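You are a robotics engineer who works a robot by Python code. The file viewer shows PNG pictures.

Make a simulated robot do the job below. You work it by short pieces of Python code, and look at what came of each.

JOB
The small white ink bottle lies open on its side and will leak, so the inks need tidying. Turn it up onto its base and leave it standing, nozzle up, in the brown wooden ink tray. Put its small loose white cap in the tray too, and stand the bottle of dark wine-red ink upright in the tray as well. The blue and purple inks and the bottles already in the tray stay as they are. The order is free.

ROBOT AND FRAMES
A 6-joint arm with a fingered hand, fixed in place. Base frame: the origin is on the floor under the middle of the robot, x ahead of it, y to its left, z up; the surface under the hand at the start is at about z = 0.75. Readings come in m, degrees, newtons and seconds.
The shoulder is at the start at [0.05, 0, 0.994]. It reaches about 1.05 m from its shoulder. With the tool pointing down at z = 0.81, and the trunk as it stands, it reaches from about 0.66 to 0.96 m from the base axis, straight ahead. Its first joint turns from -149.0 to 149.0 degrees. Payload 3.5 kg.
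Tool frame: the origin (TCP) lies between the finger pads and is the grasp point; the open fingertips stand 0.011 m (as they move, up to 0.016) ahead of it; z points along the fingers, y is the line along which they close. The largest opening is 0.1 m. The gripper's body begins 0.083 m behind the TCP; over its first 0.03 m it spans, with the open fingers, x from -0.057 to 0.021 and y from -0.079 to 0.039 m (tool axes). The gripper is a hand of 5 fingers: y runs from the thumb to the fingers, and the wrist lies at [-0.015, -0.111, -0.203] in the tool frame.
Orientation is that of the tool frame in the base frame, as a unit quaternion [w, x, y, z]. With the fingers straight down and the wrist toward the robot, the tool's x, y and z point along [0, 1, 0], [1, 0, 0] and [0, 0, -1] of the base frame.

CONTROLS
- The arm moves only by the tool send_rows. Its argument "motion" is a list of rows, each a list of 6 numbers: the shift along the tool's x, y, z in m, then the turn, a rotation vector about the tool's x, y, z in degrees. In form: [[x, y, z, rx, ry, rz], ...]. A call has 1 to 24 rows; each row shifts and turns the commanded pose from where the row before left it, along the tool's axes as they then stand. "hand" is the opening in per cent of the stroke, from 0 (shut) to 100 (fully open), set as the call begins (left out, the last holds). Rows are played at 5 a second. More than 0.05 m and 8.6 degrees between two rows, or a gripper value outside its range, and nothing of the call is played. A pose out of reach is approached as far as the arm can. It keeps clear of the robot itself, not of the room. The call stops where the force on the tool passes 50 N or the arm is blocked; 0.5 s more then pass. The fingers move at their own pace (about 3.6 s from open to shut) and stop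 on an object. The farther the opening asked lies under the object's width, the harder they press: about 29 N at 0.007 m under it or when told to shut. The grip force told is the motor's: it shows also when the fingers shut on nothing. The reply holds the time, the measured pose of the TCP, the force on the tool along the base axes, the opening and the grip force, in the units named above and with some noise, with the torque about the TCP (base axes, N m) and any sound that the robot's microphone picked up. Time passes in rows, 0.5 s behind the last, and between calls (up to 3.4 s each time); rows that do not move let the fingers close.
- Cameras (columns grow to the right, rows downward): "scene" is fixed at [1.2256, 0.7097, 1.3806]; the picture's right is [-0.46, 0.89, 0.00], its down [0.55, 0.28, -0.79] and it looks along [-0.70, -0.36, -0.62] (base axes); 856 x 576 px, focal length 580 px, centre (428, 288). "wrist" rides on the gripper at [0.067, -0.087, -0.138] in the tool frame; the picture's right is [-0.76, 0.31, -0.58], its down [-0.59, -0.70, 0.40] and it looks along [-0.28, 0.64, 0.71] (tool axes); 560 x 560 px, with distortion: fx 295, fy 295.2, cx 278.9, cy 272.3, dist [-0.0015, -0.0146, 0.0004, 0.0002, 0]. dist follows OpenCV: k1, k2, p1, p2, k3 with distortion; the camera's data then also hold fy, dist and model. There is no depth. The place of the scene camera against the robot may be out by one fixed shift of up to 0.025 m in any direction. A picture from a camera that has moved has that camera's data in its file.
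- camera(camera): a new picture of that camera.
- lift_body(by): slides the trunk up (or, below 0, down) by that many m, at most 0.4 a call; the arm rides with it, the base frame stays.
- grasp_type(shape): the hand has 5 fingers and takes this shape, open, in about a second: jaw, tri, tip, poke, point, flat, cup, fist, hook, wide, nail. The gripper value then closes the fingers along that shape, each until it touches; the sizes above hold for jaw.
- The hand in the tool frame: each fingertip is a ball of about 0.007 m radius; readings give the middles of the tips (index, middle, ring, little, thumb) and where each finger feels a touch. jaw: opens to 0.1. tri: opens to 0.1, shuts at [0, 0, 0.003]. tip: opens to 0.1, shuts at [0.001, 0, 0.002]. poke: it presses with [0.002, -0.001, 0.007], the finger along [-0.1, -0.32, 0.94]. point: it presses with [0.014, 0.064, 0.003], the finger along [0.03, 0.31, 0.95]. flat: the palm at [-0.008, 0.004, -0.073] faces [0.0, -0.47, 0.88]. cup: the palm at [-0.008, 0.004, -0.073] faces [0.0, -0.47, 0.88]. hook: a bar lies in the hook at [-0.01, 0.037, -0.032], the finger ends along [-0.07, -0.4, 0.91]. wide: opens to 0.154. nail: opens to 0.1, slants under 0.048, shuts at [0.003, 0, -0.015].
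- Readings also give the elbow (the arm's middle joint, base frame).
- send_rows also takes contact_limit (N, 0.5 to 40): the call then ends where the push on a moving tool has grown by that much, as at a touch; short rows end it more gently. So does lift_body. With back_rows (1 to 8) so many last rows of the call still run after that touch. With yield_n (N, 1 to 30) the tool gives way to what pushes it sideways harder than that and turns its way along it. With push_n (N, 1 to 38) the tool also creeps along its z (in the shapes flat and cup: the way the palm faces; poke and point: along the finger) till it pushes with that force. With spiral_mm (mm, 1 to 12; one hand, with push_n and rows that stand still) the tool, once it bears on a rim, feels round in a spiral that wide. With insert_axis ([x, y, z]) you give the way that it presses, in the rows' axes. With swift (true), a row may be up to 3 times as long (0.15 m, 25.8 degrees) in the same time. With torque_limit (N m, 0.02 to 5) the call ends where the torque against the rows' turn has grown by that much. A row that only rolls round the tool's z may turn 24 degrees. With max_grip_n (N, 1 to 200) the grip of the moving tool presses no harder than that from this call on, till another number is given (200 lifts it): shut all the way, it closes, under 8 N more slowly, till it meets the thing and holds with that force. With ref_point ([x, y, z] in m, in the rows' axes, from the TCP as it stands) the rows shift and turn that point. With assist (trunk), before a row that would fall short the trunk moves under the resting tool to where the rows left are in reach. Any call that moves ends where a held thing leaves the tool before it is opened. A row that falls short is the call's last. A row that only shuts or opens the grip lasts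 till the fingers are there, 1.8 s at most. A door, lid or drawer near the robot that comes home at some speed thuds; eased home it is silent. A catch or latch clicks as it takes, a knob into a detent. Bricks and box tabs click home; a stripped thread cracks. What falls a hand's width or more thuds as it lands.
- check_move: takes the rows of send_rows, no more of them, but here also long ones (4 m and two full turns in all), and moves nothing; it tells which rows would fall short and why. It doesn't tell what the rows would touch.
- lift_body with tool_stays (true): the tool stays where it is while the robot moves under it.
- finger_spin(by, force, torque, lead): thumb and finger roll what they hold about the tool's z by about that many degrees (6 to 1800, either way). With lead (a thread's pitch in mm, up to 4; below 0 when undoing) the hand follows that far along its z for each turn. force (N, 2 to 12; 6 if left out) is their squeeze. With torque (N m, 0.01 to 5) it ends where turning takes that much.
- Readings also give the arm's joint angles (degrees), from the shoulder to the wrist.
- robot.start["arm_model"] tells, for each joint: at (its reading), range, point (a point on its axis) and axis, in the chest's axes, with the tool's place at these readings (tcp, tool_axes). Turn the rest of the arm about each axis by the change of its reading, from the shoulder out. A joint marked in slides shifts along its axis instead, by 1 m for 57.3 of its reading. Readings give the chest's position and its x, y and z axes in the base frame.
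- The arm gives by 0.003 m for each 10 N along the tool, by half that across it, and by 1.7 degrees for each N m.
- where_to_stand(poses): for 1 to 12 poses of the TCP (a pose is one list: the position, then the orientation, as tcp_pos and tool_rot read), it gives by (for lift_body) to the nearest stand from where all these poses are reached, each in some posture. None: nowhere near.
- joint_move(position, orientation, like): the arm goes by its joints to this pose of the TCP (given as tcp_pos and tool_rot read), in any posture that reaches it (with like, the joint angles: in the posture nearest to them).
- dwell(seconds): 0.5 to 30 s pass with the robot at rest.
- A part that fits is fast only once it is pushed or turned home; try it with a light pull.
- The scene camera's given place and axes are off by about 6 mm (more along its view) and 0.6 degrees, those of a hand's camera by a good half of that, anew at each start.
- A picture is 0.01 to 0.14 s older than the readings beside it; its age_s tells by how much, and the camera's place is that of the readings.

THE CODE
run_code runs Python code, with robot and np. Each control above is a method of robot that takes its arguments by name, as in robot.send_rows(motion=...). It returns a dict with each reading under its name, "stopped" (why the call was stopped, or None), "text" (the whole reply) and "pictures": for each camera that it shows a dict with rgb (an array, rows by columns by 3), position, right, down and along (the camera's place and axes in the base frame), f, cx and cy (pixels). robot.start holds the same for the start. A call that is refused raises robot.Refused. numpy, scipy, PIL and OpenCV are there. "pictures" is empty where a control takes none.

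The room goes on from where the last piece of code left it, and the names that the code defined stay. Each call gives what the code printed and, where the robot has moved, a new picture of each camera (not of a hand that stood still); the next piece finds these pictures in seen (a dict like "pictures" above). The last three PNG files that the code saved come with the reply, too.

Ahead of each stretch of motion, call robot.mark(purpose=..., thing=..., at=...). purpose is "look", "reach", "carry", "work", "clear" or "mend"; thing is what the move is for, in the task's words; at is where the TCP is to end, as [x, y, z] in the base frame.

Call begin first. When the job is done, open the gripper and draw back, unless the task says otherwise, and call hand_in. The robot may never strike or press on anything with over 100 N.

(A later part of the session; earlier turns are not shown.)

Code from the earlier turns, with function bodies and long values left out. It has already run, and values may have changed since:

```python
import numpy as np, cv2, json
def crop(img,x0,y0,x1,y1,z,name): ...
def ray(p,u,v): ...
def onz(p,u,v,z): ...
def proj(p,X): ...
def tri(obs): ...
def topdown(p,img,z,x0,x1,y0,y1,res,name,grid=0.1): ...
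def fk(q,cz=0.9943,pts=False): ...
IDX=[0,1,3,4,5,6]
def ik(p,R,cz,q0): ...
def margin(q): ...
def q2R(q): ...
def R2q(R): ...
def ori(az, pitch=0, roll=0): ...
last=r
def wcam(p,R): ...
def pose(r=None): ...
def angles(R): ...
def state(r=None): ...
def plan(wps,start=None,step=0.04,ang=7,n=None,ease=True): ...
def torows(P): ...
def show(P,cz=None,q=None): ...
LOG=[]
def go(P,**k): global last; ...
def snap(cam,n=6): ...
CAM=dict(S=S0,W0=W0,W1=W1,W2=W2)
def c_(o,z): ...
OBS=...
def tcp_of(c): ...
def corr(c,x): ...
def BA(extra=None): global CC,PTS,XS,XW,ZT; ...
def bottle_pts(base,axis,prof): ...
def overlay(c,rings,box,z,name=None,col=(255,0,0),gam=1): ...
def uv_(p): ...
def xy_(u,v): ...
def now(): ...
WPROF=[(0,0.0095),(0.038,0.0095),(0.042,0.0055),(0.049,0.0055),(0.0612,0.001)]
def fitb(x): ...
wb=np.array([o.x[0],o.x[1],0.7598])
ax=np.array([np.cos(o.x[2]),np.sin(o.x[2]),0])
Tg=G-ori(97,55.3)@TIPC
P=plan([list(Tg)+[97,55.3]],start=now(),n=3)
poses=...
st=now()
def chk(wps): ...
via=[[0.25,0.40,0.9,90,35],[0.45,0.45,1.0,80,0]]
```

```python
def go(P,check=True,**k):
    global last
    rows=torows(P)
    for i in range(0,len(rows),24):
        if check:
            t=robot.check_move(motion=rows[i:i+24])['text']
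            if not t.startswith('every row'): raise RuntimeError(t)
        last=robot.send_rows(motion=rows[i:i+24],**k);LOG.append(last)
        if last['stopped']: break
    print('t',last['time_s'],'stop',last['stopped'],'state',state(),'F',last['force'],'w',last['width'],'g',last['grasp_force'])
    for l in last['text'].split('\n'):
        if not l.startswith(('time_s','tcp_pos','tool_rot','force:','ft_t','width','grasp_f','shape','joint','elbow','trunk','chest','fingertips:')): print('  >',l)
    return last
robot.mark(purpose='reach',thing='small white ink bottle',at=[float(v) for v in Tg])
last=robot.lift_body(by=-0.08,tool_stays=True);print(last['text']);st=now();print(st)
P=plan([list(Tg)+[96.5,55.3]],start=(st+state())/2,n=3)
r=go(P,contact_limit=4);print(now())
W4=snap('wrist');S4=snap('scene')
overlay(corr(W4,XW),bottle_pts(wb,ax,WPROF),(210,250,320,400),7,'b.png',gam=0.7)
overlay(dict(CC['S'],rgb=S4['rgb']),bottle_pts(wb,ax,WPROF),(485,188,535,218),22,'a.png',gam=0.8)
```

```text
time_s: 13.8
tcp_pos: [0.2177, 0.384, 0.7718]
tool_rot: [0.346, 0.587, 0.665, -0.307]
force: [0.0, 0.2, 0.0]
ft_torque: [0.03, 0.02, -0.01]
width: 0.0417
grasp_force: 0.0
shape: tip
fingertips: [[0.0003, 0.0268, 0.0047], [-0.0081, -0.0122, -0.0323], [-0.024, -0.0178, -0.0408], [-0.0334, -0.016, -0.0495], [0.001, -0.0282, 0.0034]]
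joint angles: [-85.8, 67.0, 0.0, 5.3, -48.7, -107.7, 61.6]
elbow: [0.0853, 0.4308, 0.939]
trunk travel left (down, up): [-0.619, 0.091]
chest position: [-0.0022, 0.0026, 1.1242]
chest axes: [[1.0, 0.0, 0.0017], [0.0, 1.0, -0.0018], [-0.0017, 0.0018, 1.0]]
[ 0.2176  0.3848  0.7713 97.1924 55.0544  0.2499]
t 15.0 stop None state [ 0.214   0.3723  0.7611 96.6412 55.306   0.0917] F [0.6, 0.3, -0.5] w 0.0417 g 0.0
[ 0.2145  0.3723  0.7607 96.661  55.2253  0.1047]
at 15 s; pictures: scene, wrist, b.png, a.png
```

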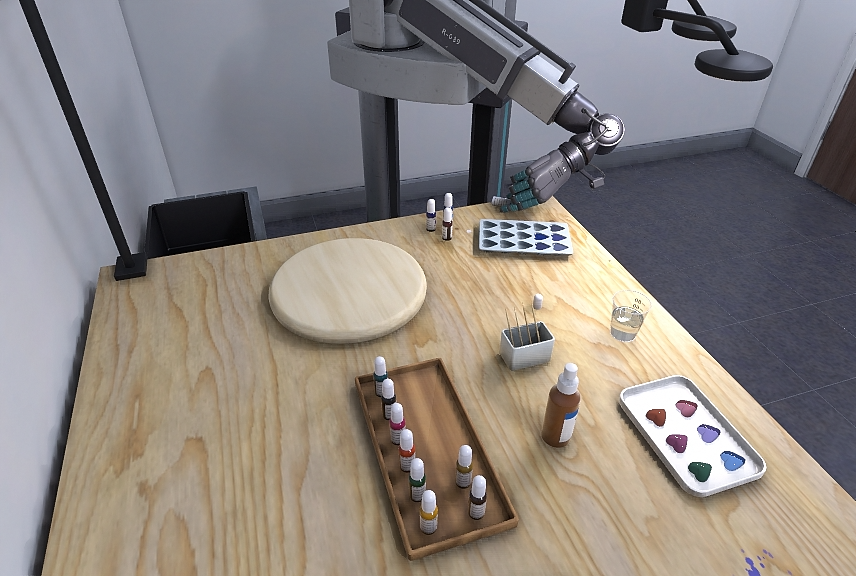

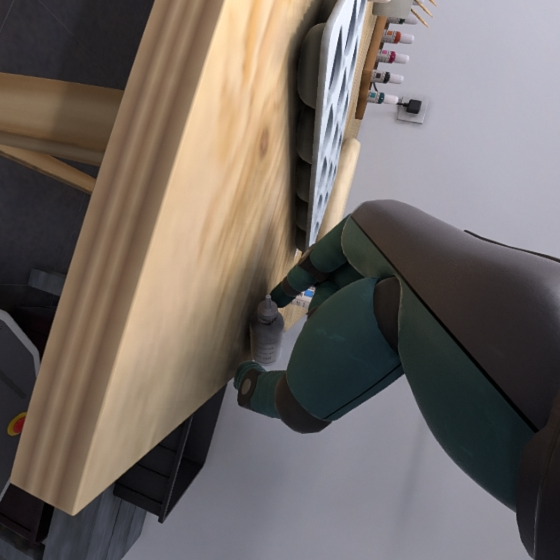

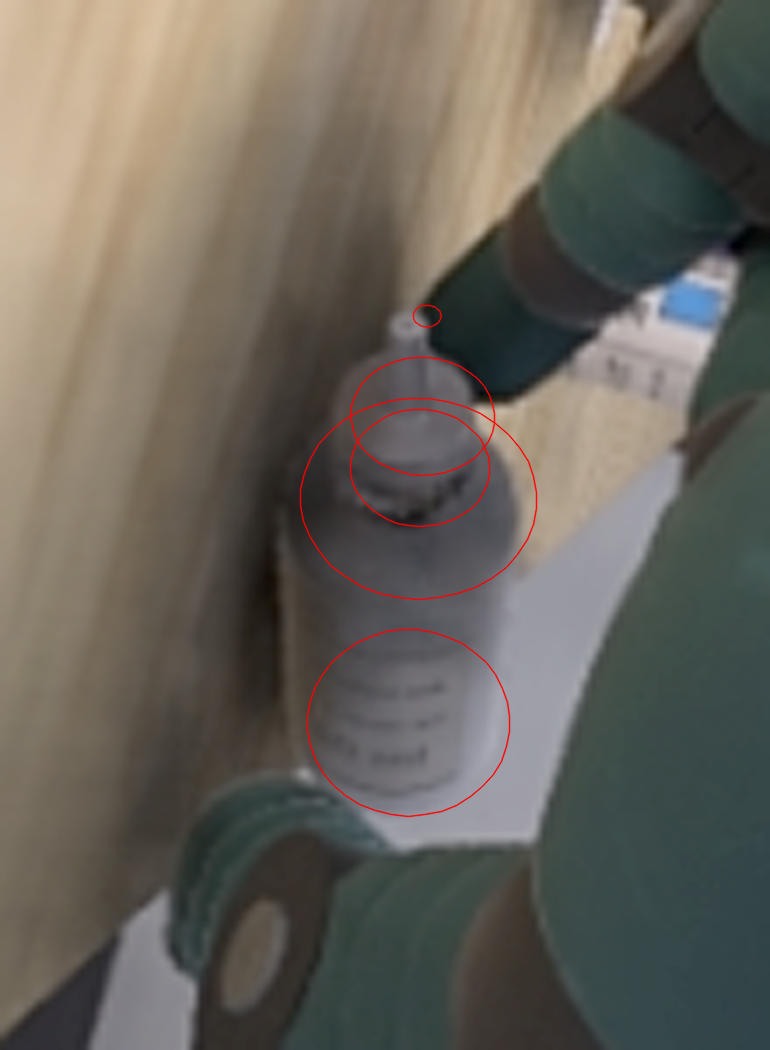

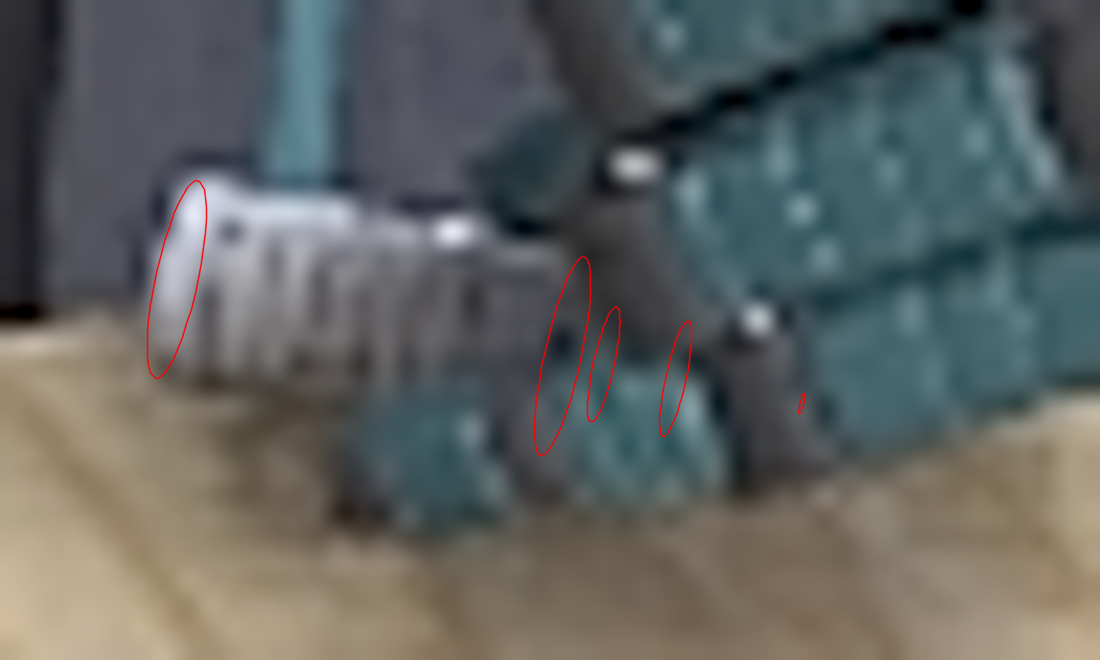

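```python
robot.mark(purpose='reach',thing='small white ink bottle',at=[float(v) for v in Tg])
last=robot.send_rows(motion=[[0]*6],hand=0,max_grip_n=6);print(last['text'])
W5=snap('wrist');print(now())
overlay(corr(W5,XW),bottle_pts(wb,ax,WPROF),(210,250,320,400),7,'b.png',gam=0.7)
```

```text
time_s: 17.1
tcp_pos: [0.2141, 0.3725, 0.7612]
tool_rot: [0.346, 0.589, 0.661, -0.309]
force: [0.1, 0.5, -0.4]
mean force: [0.06, 0.09, 0.06]
ft_torque: [0.01, -0.01, -0.02]
width: 0.0196
grasp_force: 6.0
shape: tip
fingertips: [[-0.0001, 0.0162, 0.0033], [-0.0078, -0.0149, -0.0376], [-0.023, -0.0182, -0.0464], [-0.0314, -0.0169, -0.0551], [-0.0002, -0.0143, 0.0037]]
touch: [[0.001, 0.0112, 0.0034], -, -, -, [0.0001, -0.0086, 0.0026]]
joint angles: [-85.9, 65.7, 0.0, 5.0, -48.2, -107.3, 63.0]
elbow: [0.0788, 0.4234, 0.9337]
joints allow a turn about the tool's z of: [10.0, -110.0]
trunk travel left (down, up): [-0.619, 0.091]
chest position: [-0.0022, 0.0026, 1.1242]
chest axes: [[1.0, 0.0, 0.0017], [0.0, 1.0, -0.0018], [-0.0017, 0.0018, 1.0]]
[ 0.2146  0.3725  0.7609 96.6689 55.2284  0.1128]
at 17 s; pictures: scene, wrist, b.png
```

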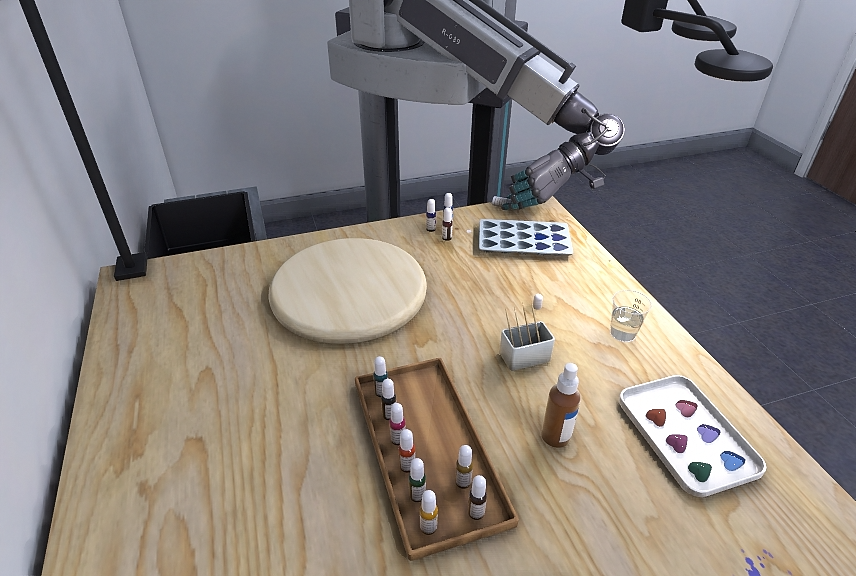

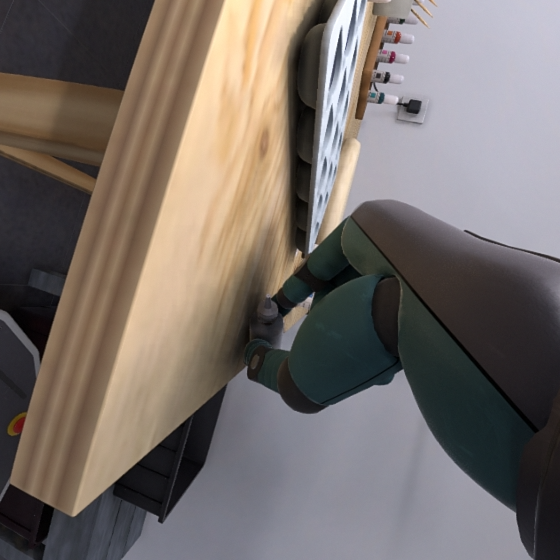

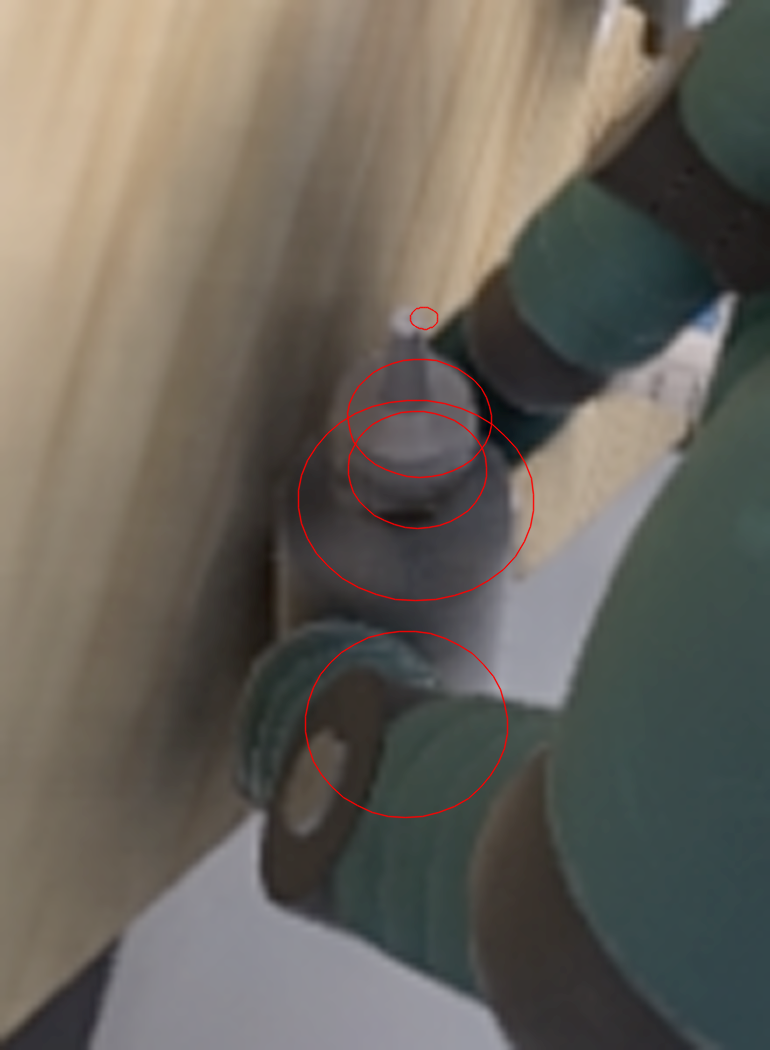

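```python
st=now();Rn=ori(*st[3:]);bT=Rn.T@(wb-[0,0,0.001]-st[:3]);aT=Rn.T@ax;print(bT,aT)
ZF=0.7553
Rp=ori(45,-34.8);spot=np.r_[xy_(0.925,-0.200),ZF];Tp=spot-Rp@bT;print(Tp,Rp@aT)
P=plan([[0.225,0.38,0.812,94,51],[0.30,0.40,0.865,83,33],[0.44,0.42,0.882,68,4],[0.64,0.45,0.88,52,-26],[Tp[0]-0.035,Tp[1]-0.02,0.862,46,-34],[Tp[0],Tp[1],Tp[2]+0.04,45,-34.8]],start=st,step=0.042,ang=7.2)
show(P);print(len(P))
robot.mark(purpose='carry',thing='small white ink bottle',at=[float(v) for v in Tp])
r=go(P);print(now())
W6=snap('wrist');S6=snap('scene')
st=now();Rn=ori(*st[3:]);B6=bottle_pts(st[:3]+Rn@bT,Rn@aT,WPROF)
overlay(corr(W6,XW),B6,(210,250,320,400),7,'b.png',gam=0.7)
overlay(dict(CC['S'],rgb=S6['rgb']),B6,(370,320,510,460),7,'a.png',gam=0.8)
```

```text
[-0.0151  0.0001  0.0254] [ 0.5702  0.0193 -0.8213]
[0.794  0.5112 0.7848] [ 0.0132 -0.014   0.9998]
[ 0.215  0.373  0.761 96.669 55.228  0.113] [ -86.   66.    5.  -48. -107.   63.] wrist [0.086 0.517 0.889] [609. 107.] 
[ 0.217  0.375  0.781 95.909 54.039  0.061] [ -86.   68.    5.  -48. -108.   62.] wrist [0.09  0.518 0.912] [611.  96.] 
[ 0.228  0.382  0.818 93.335 49.939  0.   ] [ -84.   73.    4.  -47. -109.   62.] wrist [0.109 0.521 0.96 ] [615.  74.] 
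[ 0.251  0.389  0.842 89.672 44.104  0.   ] [ -80.   76.    4.  -46. -108.   63.] wrist [0.14  0.52  0.998] [615.  57.] 
[ 0.277  0.395  0.857 86.066 38.233  0.   ] [ -77.   79.    3.  -44. -106.   65.] wrist [0.173 0.516 1.025] [612.  45.] 
[ 0.303  0.401  0.866 82.596 32.282  0.   ] [ -73.   82.    3.  -43. -103.   68.] wrist [0.205 0.51  1.045] [605.  37.] 
[ 0.33   0.405  0.871 79.319 26.222  0.   ] [-70.  83.   3. -41. -99.  71.] wrist [0.235 0.501 1.06 ] [597.  31.] 
[ 0.358  0.409  0.876 76.167 20.096  0.   ] [-67.  84.   3. -40. -96.  74.] wrist [0.264 0.49  1.072] [587.  27.] 
[ 0.388  0.413  0.88  73.072 13.941  0.   ] [-63.  85.   3. -39. -91.  77.] wrist [0.291 0.478 1.08 ] [575.  24.] 
[ 0.419  0.417  0.882 69.964  7.792  0.   ] [-60.  86.   4. -38. -87.  80.] wrist [0.319 0.467 1.085] [563.  25.] 
[ 0.453  0.422  0.882 66.79   1.678  0.   ] [-57.  86.   4. -37. -82.  84.] wrist [0.347 0.457 1.085] [551.  28.] 
[ 0.488  0.426  0.882 63.65  -4.454  0.   ] [-54.  86.   4. -37. -77.  88.] wrist [0.375 0.448 1.083] [538.  33.] 
[  0.524   0.431   0.882  60.52  -10.592   0.   ] [-51.  85.   5. -37. -72.  92.] wrist [0.402 0.441 1.078] [526.  41.] 
[  0.563   0.437   0.881  57.367 -16.66    0.   ] [-49.  85.   6. -38. -67.  97.] wrist [0.431 0.435 1.071] [515.  51.] 
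[  0.603   0.443   0.881  54.424 -22.039   0.   ] [-47.  84.   7. -39. -63. 101.] wrist [0.46  0.434 1.063] [506.  63.] 
[  0.643   0.451   0.88   51.849 -26.223   0.   ] [-45.  84.   8. -40. -60. 105.] wrist [0.491 0.438 1.055] [500.  76.] 
[  0.681   0.461   0.877  49.628 -29.424   0.   ] [-43.  83.  10. -41. -58. 109.] wrist [0.523 0.447 1.047] [497.  91.] 
[  0.719   0.474   0.872  47.689 -32.051   0.   ] [-42.  83.  12. -43. -56. 112.] wrist [0.555 0.46  1.036] [496. 109.] 
[  0.755   0.489   0.863  46.14  -33.87    0.   ] [-42.  82.  14. -44. -55. 114.] wrist [0.588 0.476 1.024] [497. 130.] 
[  0.783   0.504   0.84   45.239 -34.679   0.   ] [-41.  80.  16. -45. -53. 117.] wrist [0.614 0.492 0.999] [500. 161.] 
[  0.794   0.511   0.825  45.    -34.8     0.   ] [-41.  79.  17. -46. -53. 118.] wrist [0.625 0.499 0.983] [501. 177.] 
21
t 22.2 stop None state [  0.7922   0.5107   0.8284  45.4507 -34.5497  -0.3518] F [0.6, -1.0, -0.2] w 0.0142 g 6.2
  > touch: [[0.0013, 0.01, 0.0027], -, -, -, [0.0004, -0.0092, 0.0026]]
[  0.7935   0.51     0.8278  45.5007 -34.5947  -0.4123]
at 22 s; pictures: scene, wrist, b.png, a.png
```

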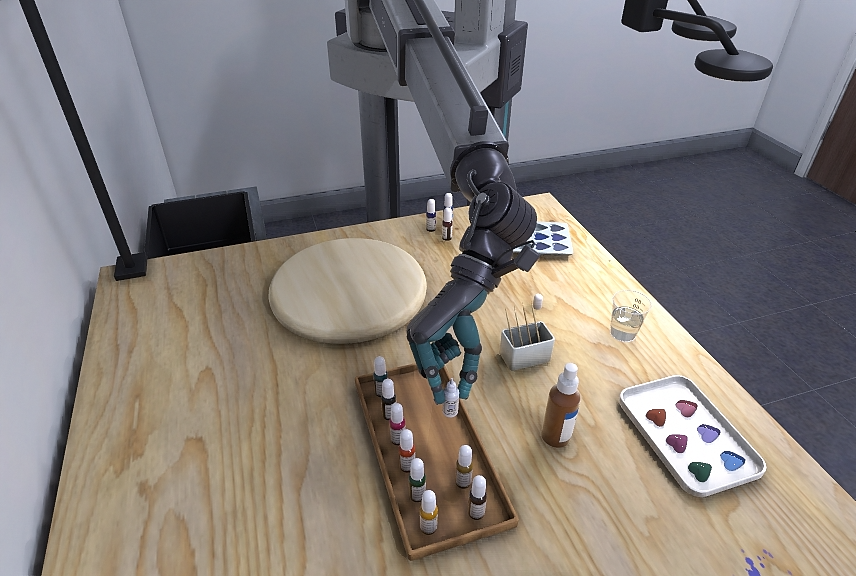

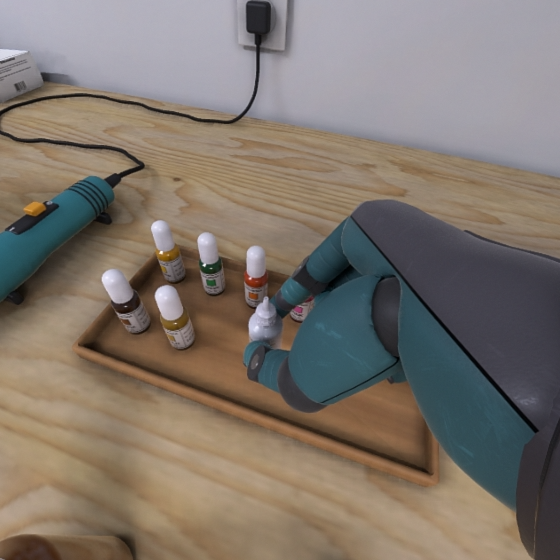

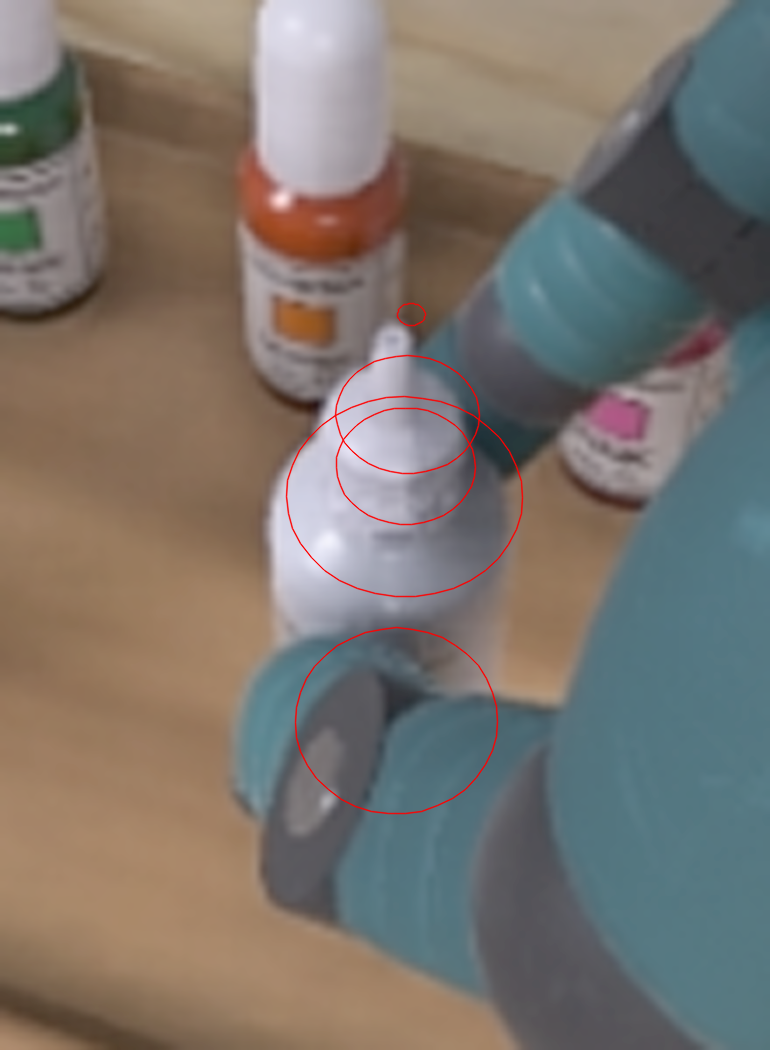

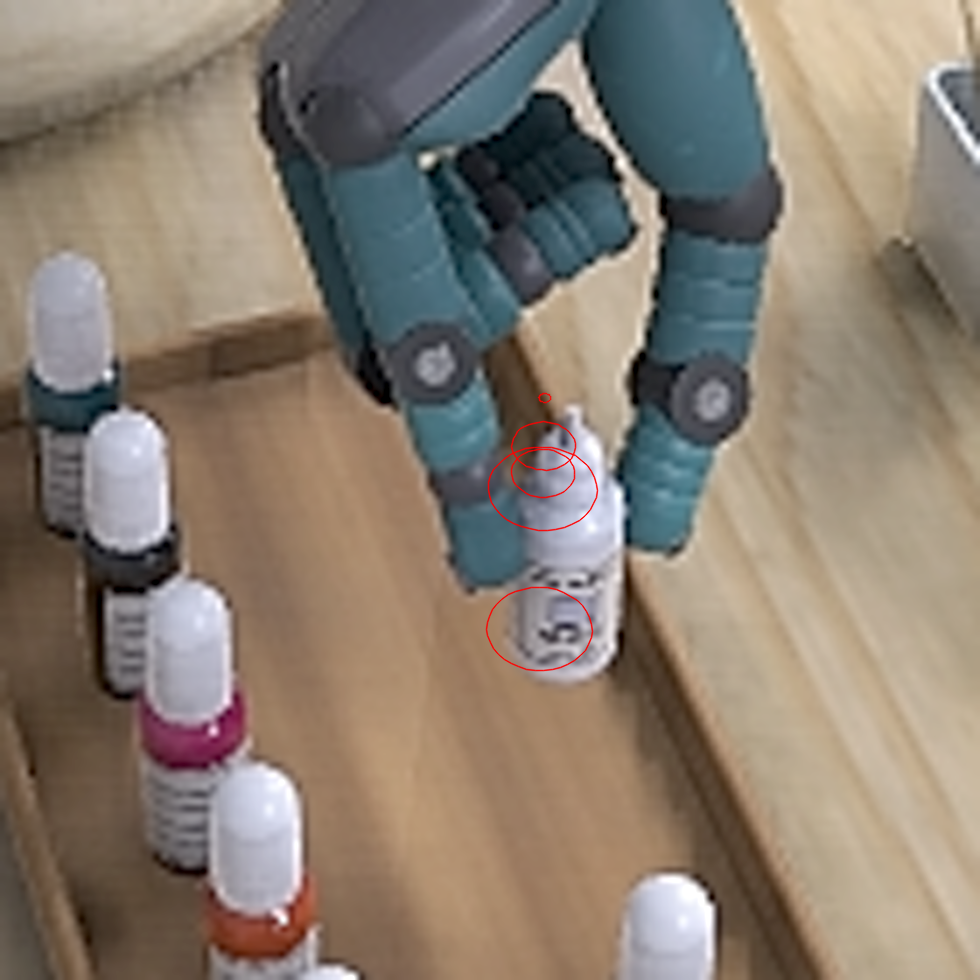

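```python
c=corr(W6,XW)
for n in ('orange','green','yellow','gold','brown','trNL'): print(n,proj(c,PTS[n]))
crop(W6['rgb'],60,200,310,380,5,'c.png')
st=now();tgt=np.r_[st[:2]+xy_(0,-0.002),Tp[2]]
robot.mark(purpose='carry',thing='small white ink bottle',at=[float(v) for v in tgt])
P1=plan([[tgt[0],tgt[1],tgt[2]+0.007,45.3,-35]],start=st,n=4)
r=go(P1)
st=now();print(st)
P2=plan([[st[0],st[1],tgt[2]-0.004,*st[3:]]],start=st,n=9,ease=False)
r=go(P2,contact_limit=1.5);print(now())
W7=snap('wrist');S7=snap('scene')
st=now();Rn=ori(*st[3:]);B6=bottle_pts(st[:3]+Rn@bT,Rn@aT,WPROF)
overlay(corr(W7,XW),B6,(210,250,320,400),7,'b.png',gam=0.7)
overlay(dict(CC['S'],rgb=S7['rgb']),[],(370,330,510,470),7,'a.png',gam=0.8)
```

```text
orange [252.5656 256.5511]
green [203.2243 243.3842]
yellow [156.7326 230.6987]
gold [161.8525 298.3135]
brown [108.9796 281.3534]
trNL [431.4344 482.7899]
t 23.4 stop None state [  0.7942   0.5077   0.7914  44.9651 -35.2772   0.2816] F [-0.5, -0.3, 0.1] w 0.0142 g 6.0
  > touch: [[0.0007, 0.0099, 0.0032], -, -, -, [-0.0001, -0.009, 0.0034]]
[  0.7946   0.5079   0.7909  45.101  -35.2972   0.3521]
t 25.3 stop stopped in row 7: the force on the tool changed by as much as was asked; the commanded pose now lies on the row's line, as far along as the tool got state [  0.7947   0.5083   0.7857  44.9651 -35.2772   0.2816] F [-0.6, -0.5, 0.7] w 0.0141 g 6.0
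  > touch: [[0.0008, 0.0102, 0.0032], -, -, -, [0.0003, -0.0088, 0.0039]]
  > stopped in row 7: the force on the tool changed by as much as was asked; the commanded pose now lies on the row's line, as far along as the tool got
[  0.7956   0.5086   0.7866  45.0525 -35.137    0.428 ]
at 25 s; pictures: scene, wrist, c.png, b.png, a.png
```

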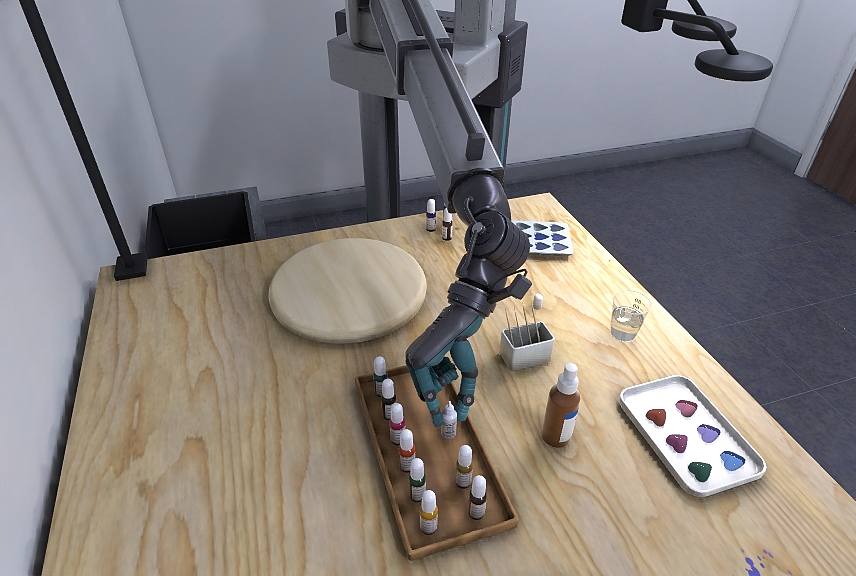

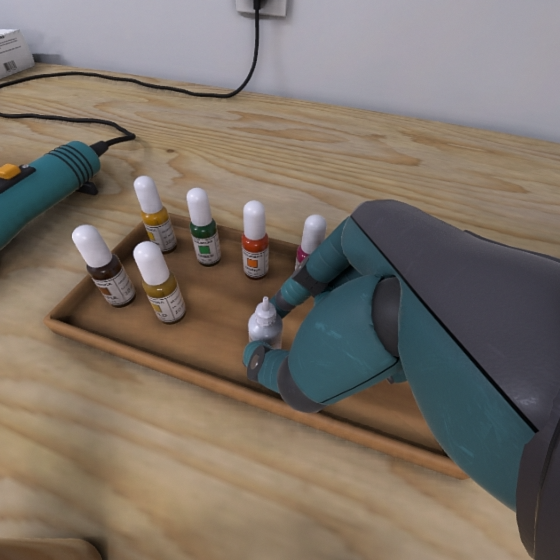

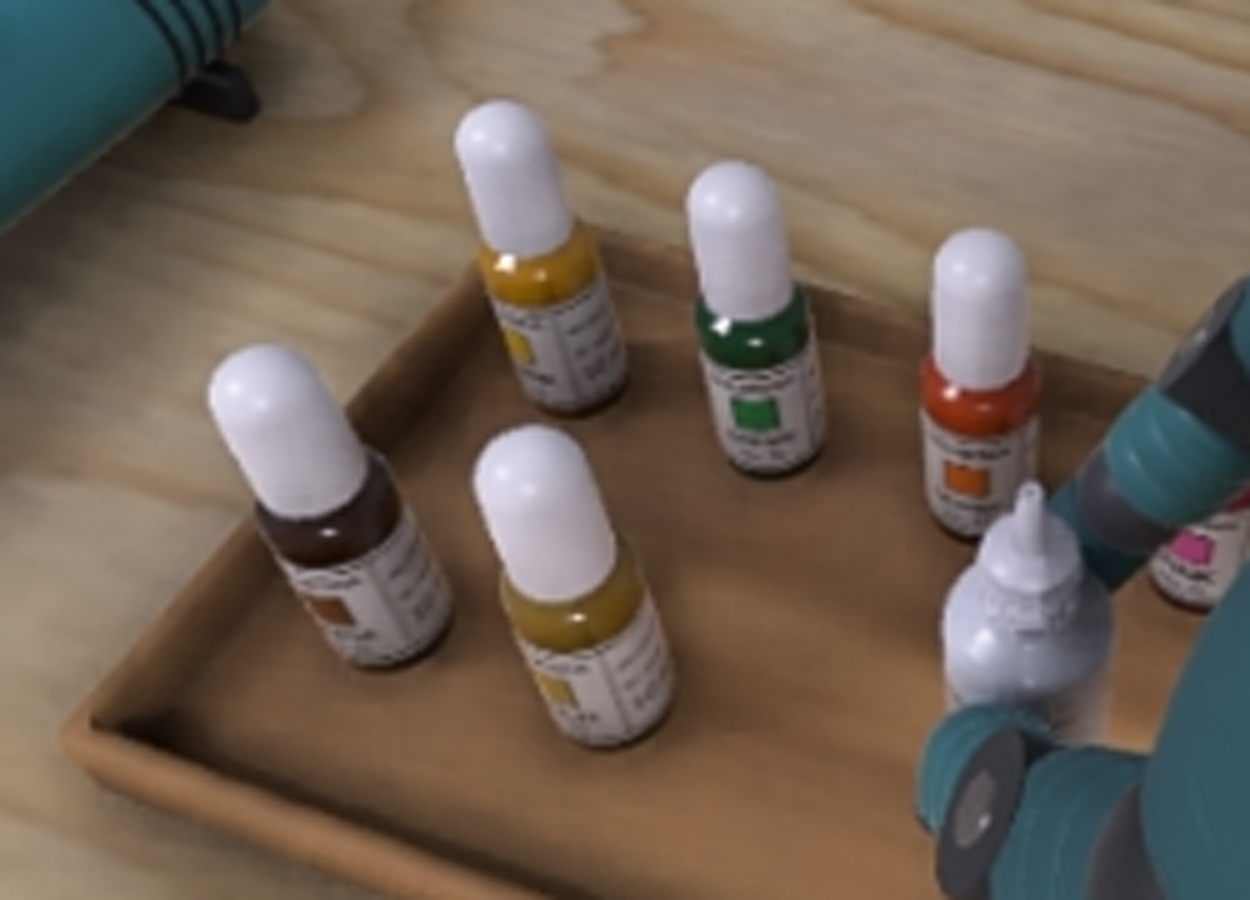

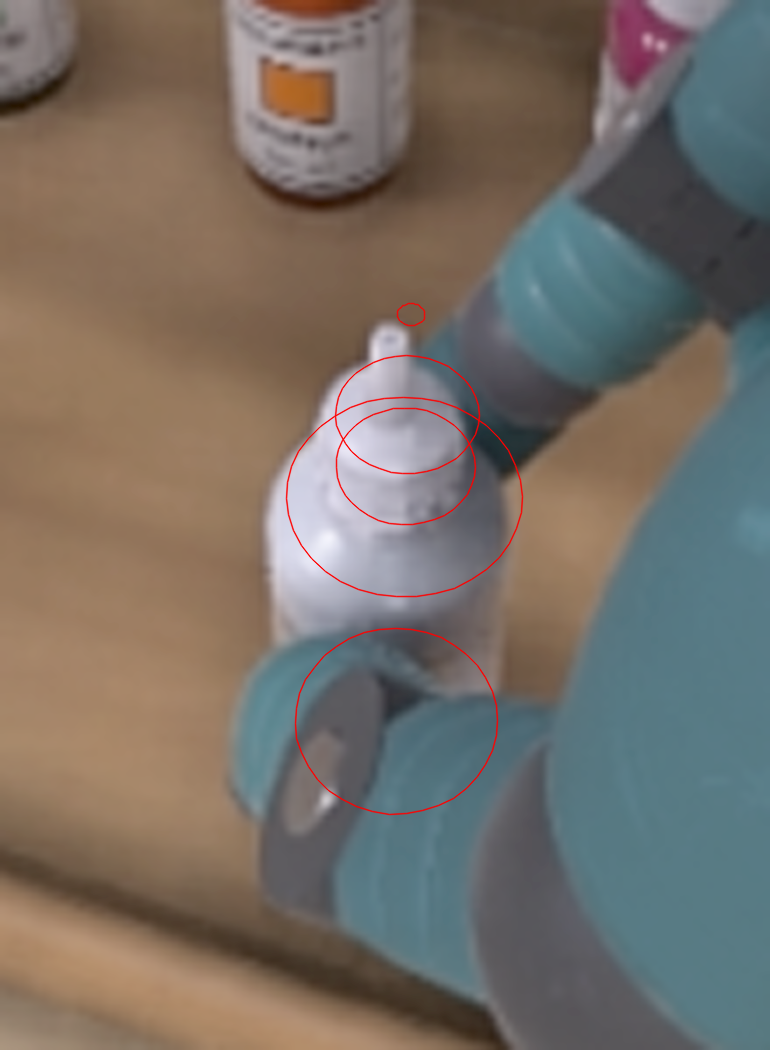

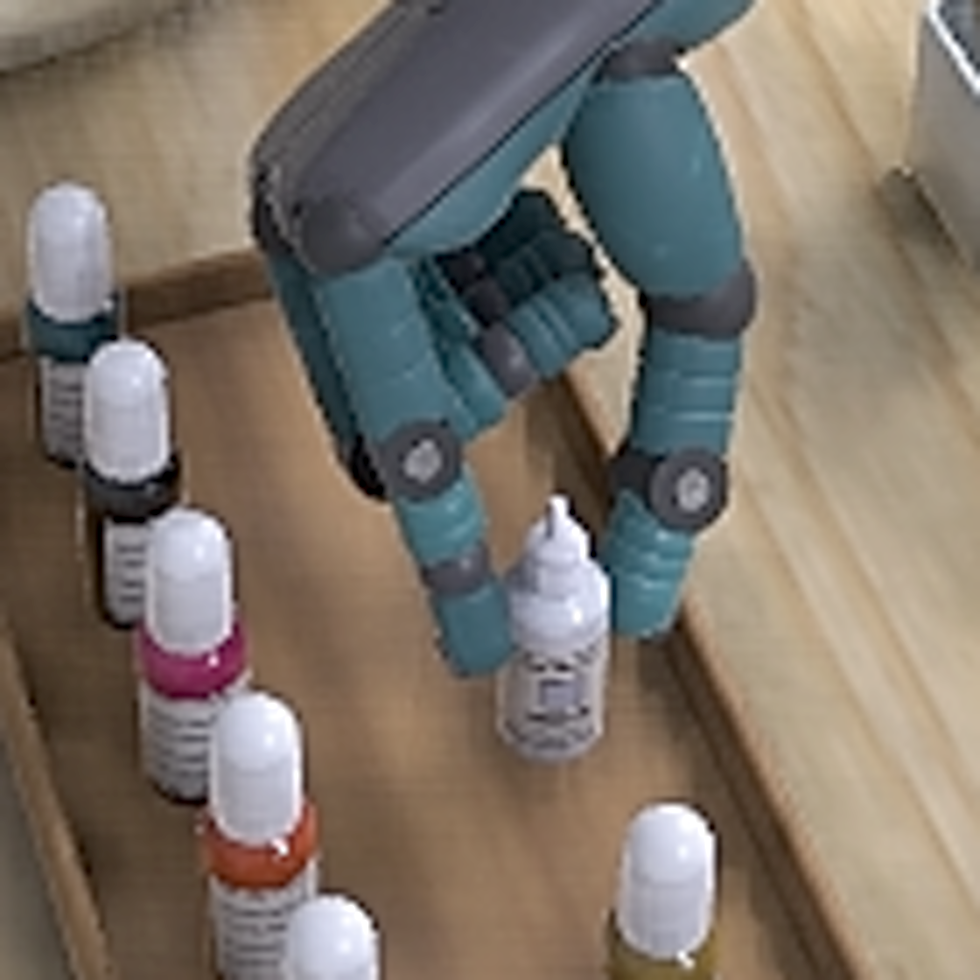

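```python
st=now()
robot.mark(purpose='clear',thing='small white ink bottle',at=[float(v) for v in st[:3]+np.r_[xy_(-0.04,0.005),0.065]])
last=robot.send_rows(motion=[[0]*6],hand=38);print(last['text'])
W8=snap('wrist');S8=snap('scene')
crop(W8['rgb'],60,160,340,400,4,'b.png')
overlay(dict(CC['S'],rgb=S8['rgb']),[],(370,330,510,470),7,'a.png',gam=0.8)
w6=c_((60,200),5);CAM['W6']=W6
for n,v in dict(orange=(980,275),green=(734,208),yellow=(502,147),gold=(530,480),brown=(264,400)).items(): OBS[n]['W6']=w6(*v)
BA()
for n in ('cap','wine','teal','black','pink','gold','trNL'): print(n,PTS[n],uv_(PTS[n]))
```

```text
time_s: 27.8
tcp_pos: [0.7948, 0.5083, 0.7852]
tool_rot: [-0.118, 0.88, 0.365, 0.279]
force: [0.3, 0.1, 0.1]
mean force: [-0.09, 0.02, 0.15]
ft_torque: [0.01, -0.02, 0.01]
width: 0.0319
grasp_force: 0.1
shape: tip
fingertips: [[0.0003, 0.0256, 0.0044], [-0.0082, -0.0119, -0.0316], [-0.0237, -0.0173, -0.0413], [-0.0331, -0.0165, -0.049], [0.0009, -0.0269, 0.003]]
joint angles: [-40.6, 76.6, 0.0, 17.1, -47.1, -49.7, 120.7]
elbow: [0.5483, 0.4316, 0.9666]
joints allow a turn about the tool's z of: [20.0, -150.0]
trunk travel left (down, up): [-0.62, 0.09]
chest position: [-0.0005, 0.0016, 1.1247]
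chest axes: [[1.0, 0.0, 0.0005], [0.0, 1.0, -0.0017], [-0.0005, 0.0017, 1.0]]
XS [-0.0118  0.0052  0.0012 -0.0059  0.0089 -0.0008] XW [ 0.0021 -0.0022  0.0023 -0.0018  0.0008 -0.0017] ZT 0.7504379015899565 rms 0.2806912050240176
[[ 0.0001  0.      0.0001 -0.0003  0.0003  0.0002]
 [ 0.     -0.     -0.0001 -0.0004  0.0004  0.0007]
 [ 0.0002  0.0002  0.0003  0.     -0.0005 -0.001 ]
 [-0.0005  0.0003 -0.0001 -0.0002 -0.0005 -0.0001]]
cap [0.4952 0.5332 0.7706] [0.7272 0.0268]
wine [0.3776 0.3123 0.8103] [ 0.4879 -0.0462]
teal [0.7755 0.4001 0.8155] [ 0.8313 -0.2655]
black [0.8046 0.4297 0.8155] [ 0.8728 -0.2651]
pink [0.8346 0.4592 0.8153] [ 0.9148 -0.2655]
gold [0.8531 0.5595 0.8161] [ 0.9988 -0.2076]
trNL [0.6889 0.4477 0.7642] [ 0.8037 -0.1705]
at 35 s; pictures: scene, wrist, b.png, a.png
```

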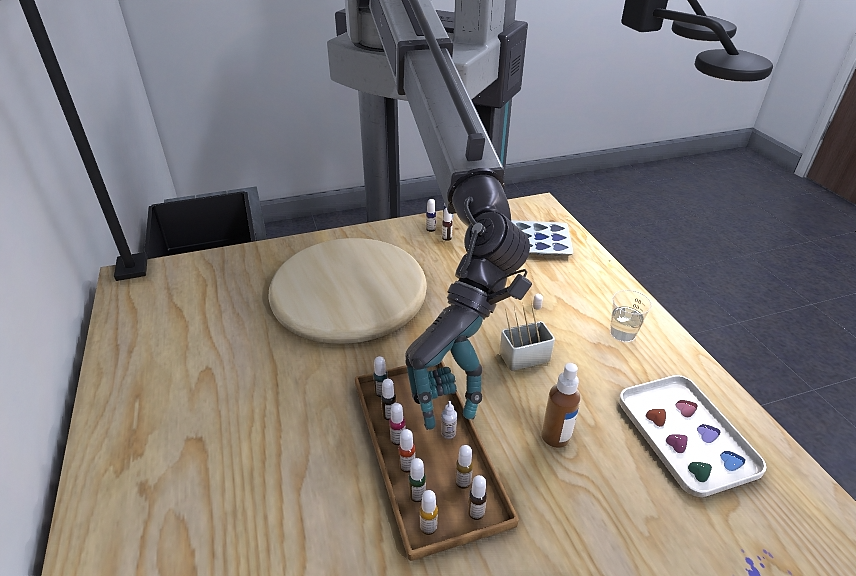

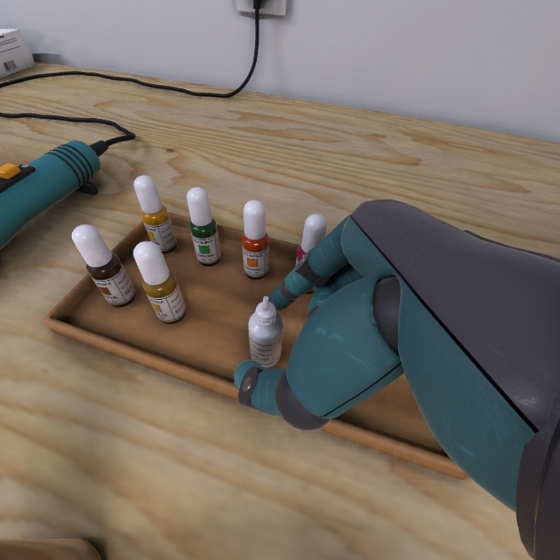

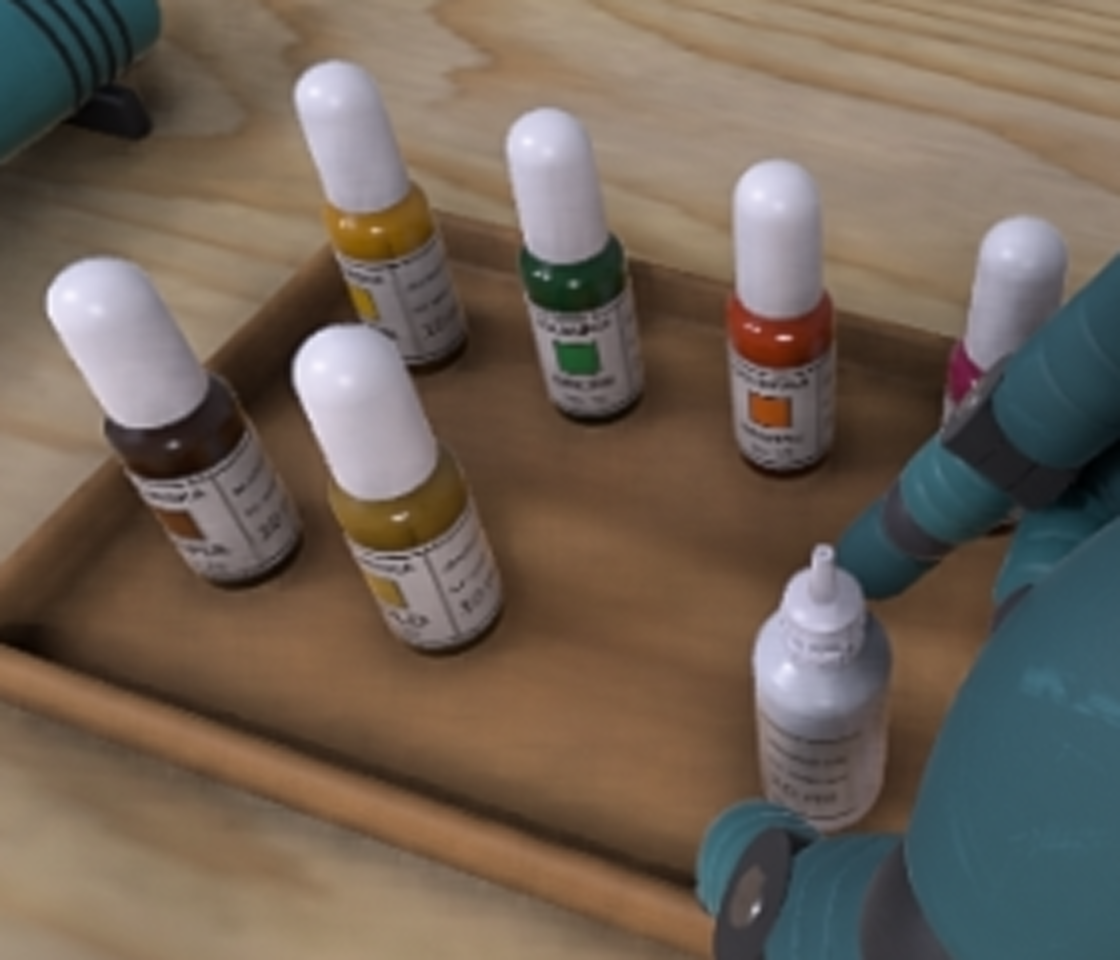

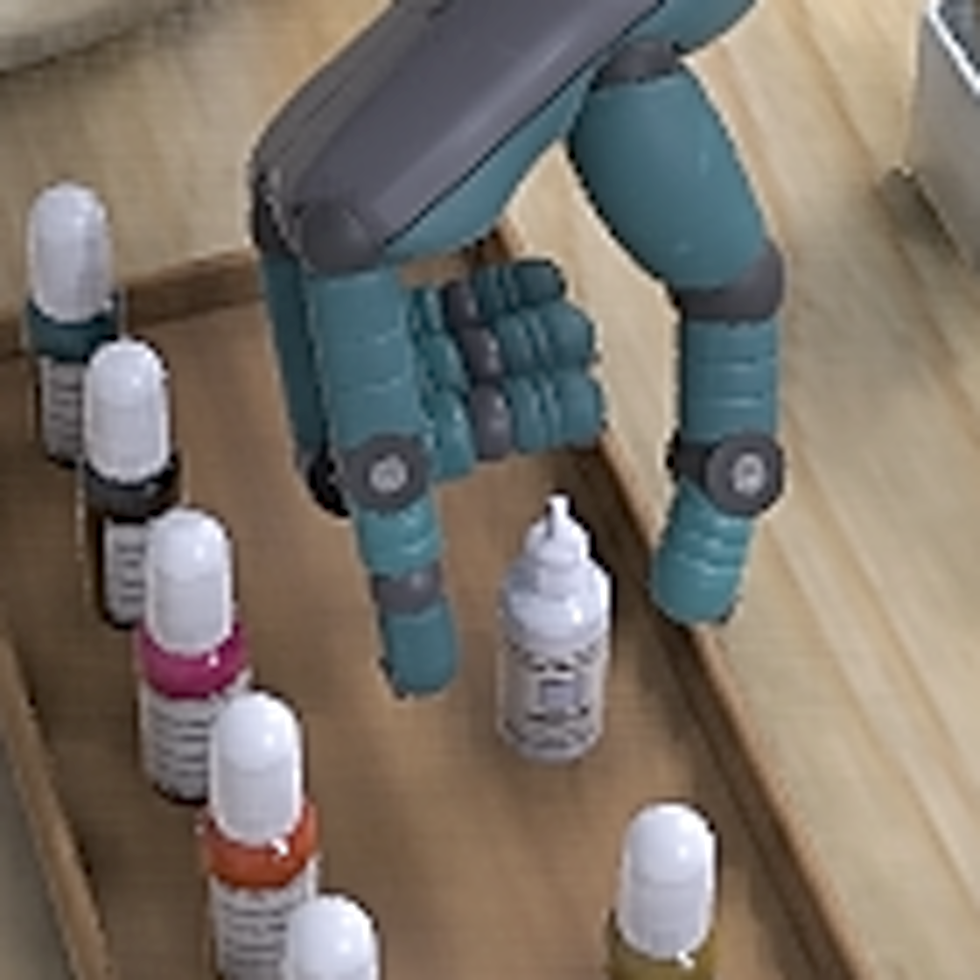

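```python
st=now();print(st)
wine=PTS['wine'].copy();Rw=ori(35,11);Tw=np.r_[wine[:2],0.8015]-Rw@np.array([0.0003,0,0.0035]);print(Tw)
P=plan([[st[0]-0.028,st[1]-0.022,0.84,45,-34],[0.66,0.425,0.878,42,-21],[0.48,0.35,0.875,37,3],[Tw[0],Tw[1],0.84,35,11]],start=st,step=0.04);show(P)
robot.mark(purpose='clear',thing='small white ink bottle',at=[float(v) for v in P[3,:3]])
r=go(P[:4])
robot.mark(purpose='reach',thing='bottle of dark wine-red ink',at=[float(v) for v in Tw])
r=go(P[3:]);print(now())
W9=snap('wrist');S9=snap('scene')
BPROF=[(0,0.0095),(0.038,0.0095),(0.041,0.0075),(0.06,0.007),(0.067,0.001)]
overlay(corr(W9,XW),bottle_pts([*wine[:2],ZT],[0,0,1],BPROF),(160,270,340,440),6,'b.png',gam=0.7)
overlay(dict(CC['S'],rgb=S9['rgb']),bottle_pts([*wine[:2],ZT],[0,0,1],BPROF),(400,140,500,250),9,'a.png',gam=0.7)
```

```text
[  0.7957   0.5087   0.7861  45.0359 -35.118    0.4485]
[0.3779 0.3126 0.805 ]
[  0.796   0.509   0.786  45.036 -35.118   0.449] [-41.  77.  17. -47. -50. 120.] wrist [0.627 0.495 0.944] [495. 205.] 
[  0.79    0.503   0.804  45.033 -35.009   0.28 ] [-41.  78.  17. -46. -51. 119.] wrist [0.621 0.49  0.962] [494. 190.] 
[  0.772   0.49    0.836  45.008 -34.219   0.011] [-41.  80.  15. -45. -53. 117.] wrist [0.604 0.479 0.995] [493. 158.] 
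[  0.744   0.471   0.855  44.611 -31.916   0.   ] [-41.  82.  13. -44. -57. 114.] wrist [0.581 0.466 1.02 ] [492. 130.] 
[  0.713   0.453   0.869  43.668 -27.982   0.   ] [-42.  83.  12. -42. -62. 112.] wrist [0.557 0.458 1.041] [494. 106.] 
[  0.679   0.435   0.877  42.572 -23.479   0.   ] [-43.  84.  11. -41. -67. 109.] wrist [0.534 0.453 1.057] [498.  87.] 
[  0.644   0.417   0.878  41.552 -18.931   0.   ] [-44.  85.   9. -40. -73. 107.] wrist [0.511 0.448 1.065] [502.  74.] 
[  0.609   0.401   0.878  40.515 -13.929   0.   ] [-46.  85.   8. -39. -78. 106.] wrist [0.488 0.445 1.071] [506.  64.] 
[ 0.573  0.386  0.877 39.459 -8.702  0.   ] [-47.  85.   7. -38. -84. 104.] wrist [0.467 0.443 1.076] [511.  56.] 
[ 0.536  0.372  0.877 38.43  -3.633  0.   ] [-48.  85.   7. -37. -89. 103.] wrist [0.446 0.442 1.078] [516.  49.] 
[ 0.5    0.358  0.876 37.476  0.893  0.   ] [-50.  85.   6. -36. -94. 102.] wrist [0.423 0.439 1.079] [520.  44.] 
[ 0.464  0.344  0.873 36.641  4.521  0.   ] [-51.  85.   5. -35. -98. 102.] wrist [0.398 0.434 1.077] [522.  41.] 
[ 0.429  0.331  0.863 35.914  7.526  0.   ] [ -53.   84.    3.  -34. -101.  103.] wrist [0.373 0.428 1.066] [524.  43.] 
[ 0.395  0.318  0.848 35.285  9.973  0.   ] [ -55.   82.    2.  -32. -103.  105.] wrist [0.347 0.421 1.05 ] [524.  49.] 
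[ 0.378  0.313  0.84  35.    11.     0.   ] [ -56.   81.    2.  -31. -103.  106.] wrist [0.334 0.417 1.042] [525.  52.] 
t 39.0 stop None state [  0.7444   0.4704   0.8553  44.355  -32.1084  -0.3051] F [-0.3, 0.3, 0.4] w 0.0319 g 0.1
t 42.4 stop None state [ 0.3761  0.3154  0.8358 34.699  10.7782 -0.2412] F [-0.2, 0.5, 0.3] w 0.0319 g 0.1
[ 0.3757  0.3154  0.8369 34.9096 10.9223 -0.2001]
at 50 s; pictures: scene, wrist, b.png, a.png
```

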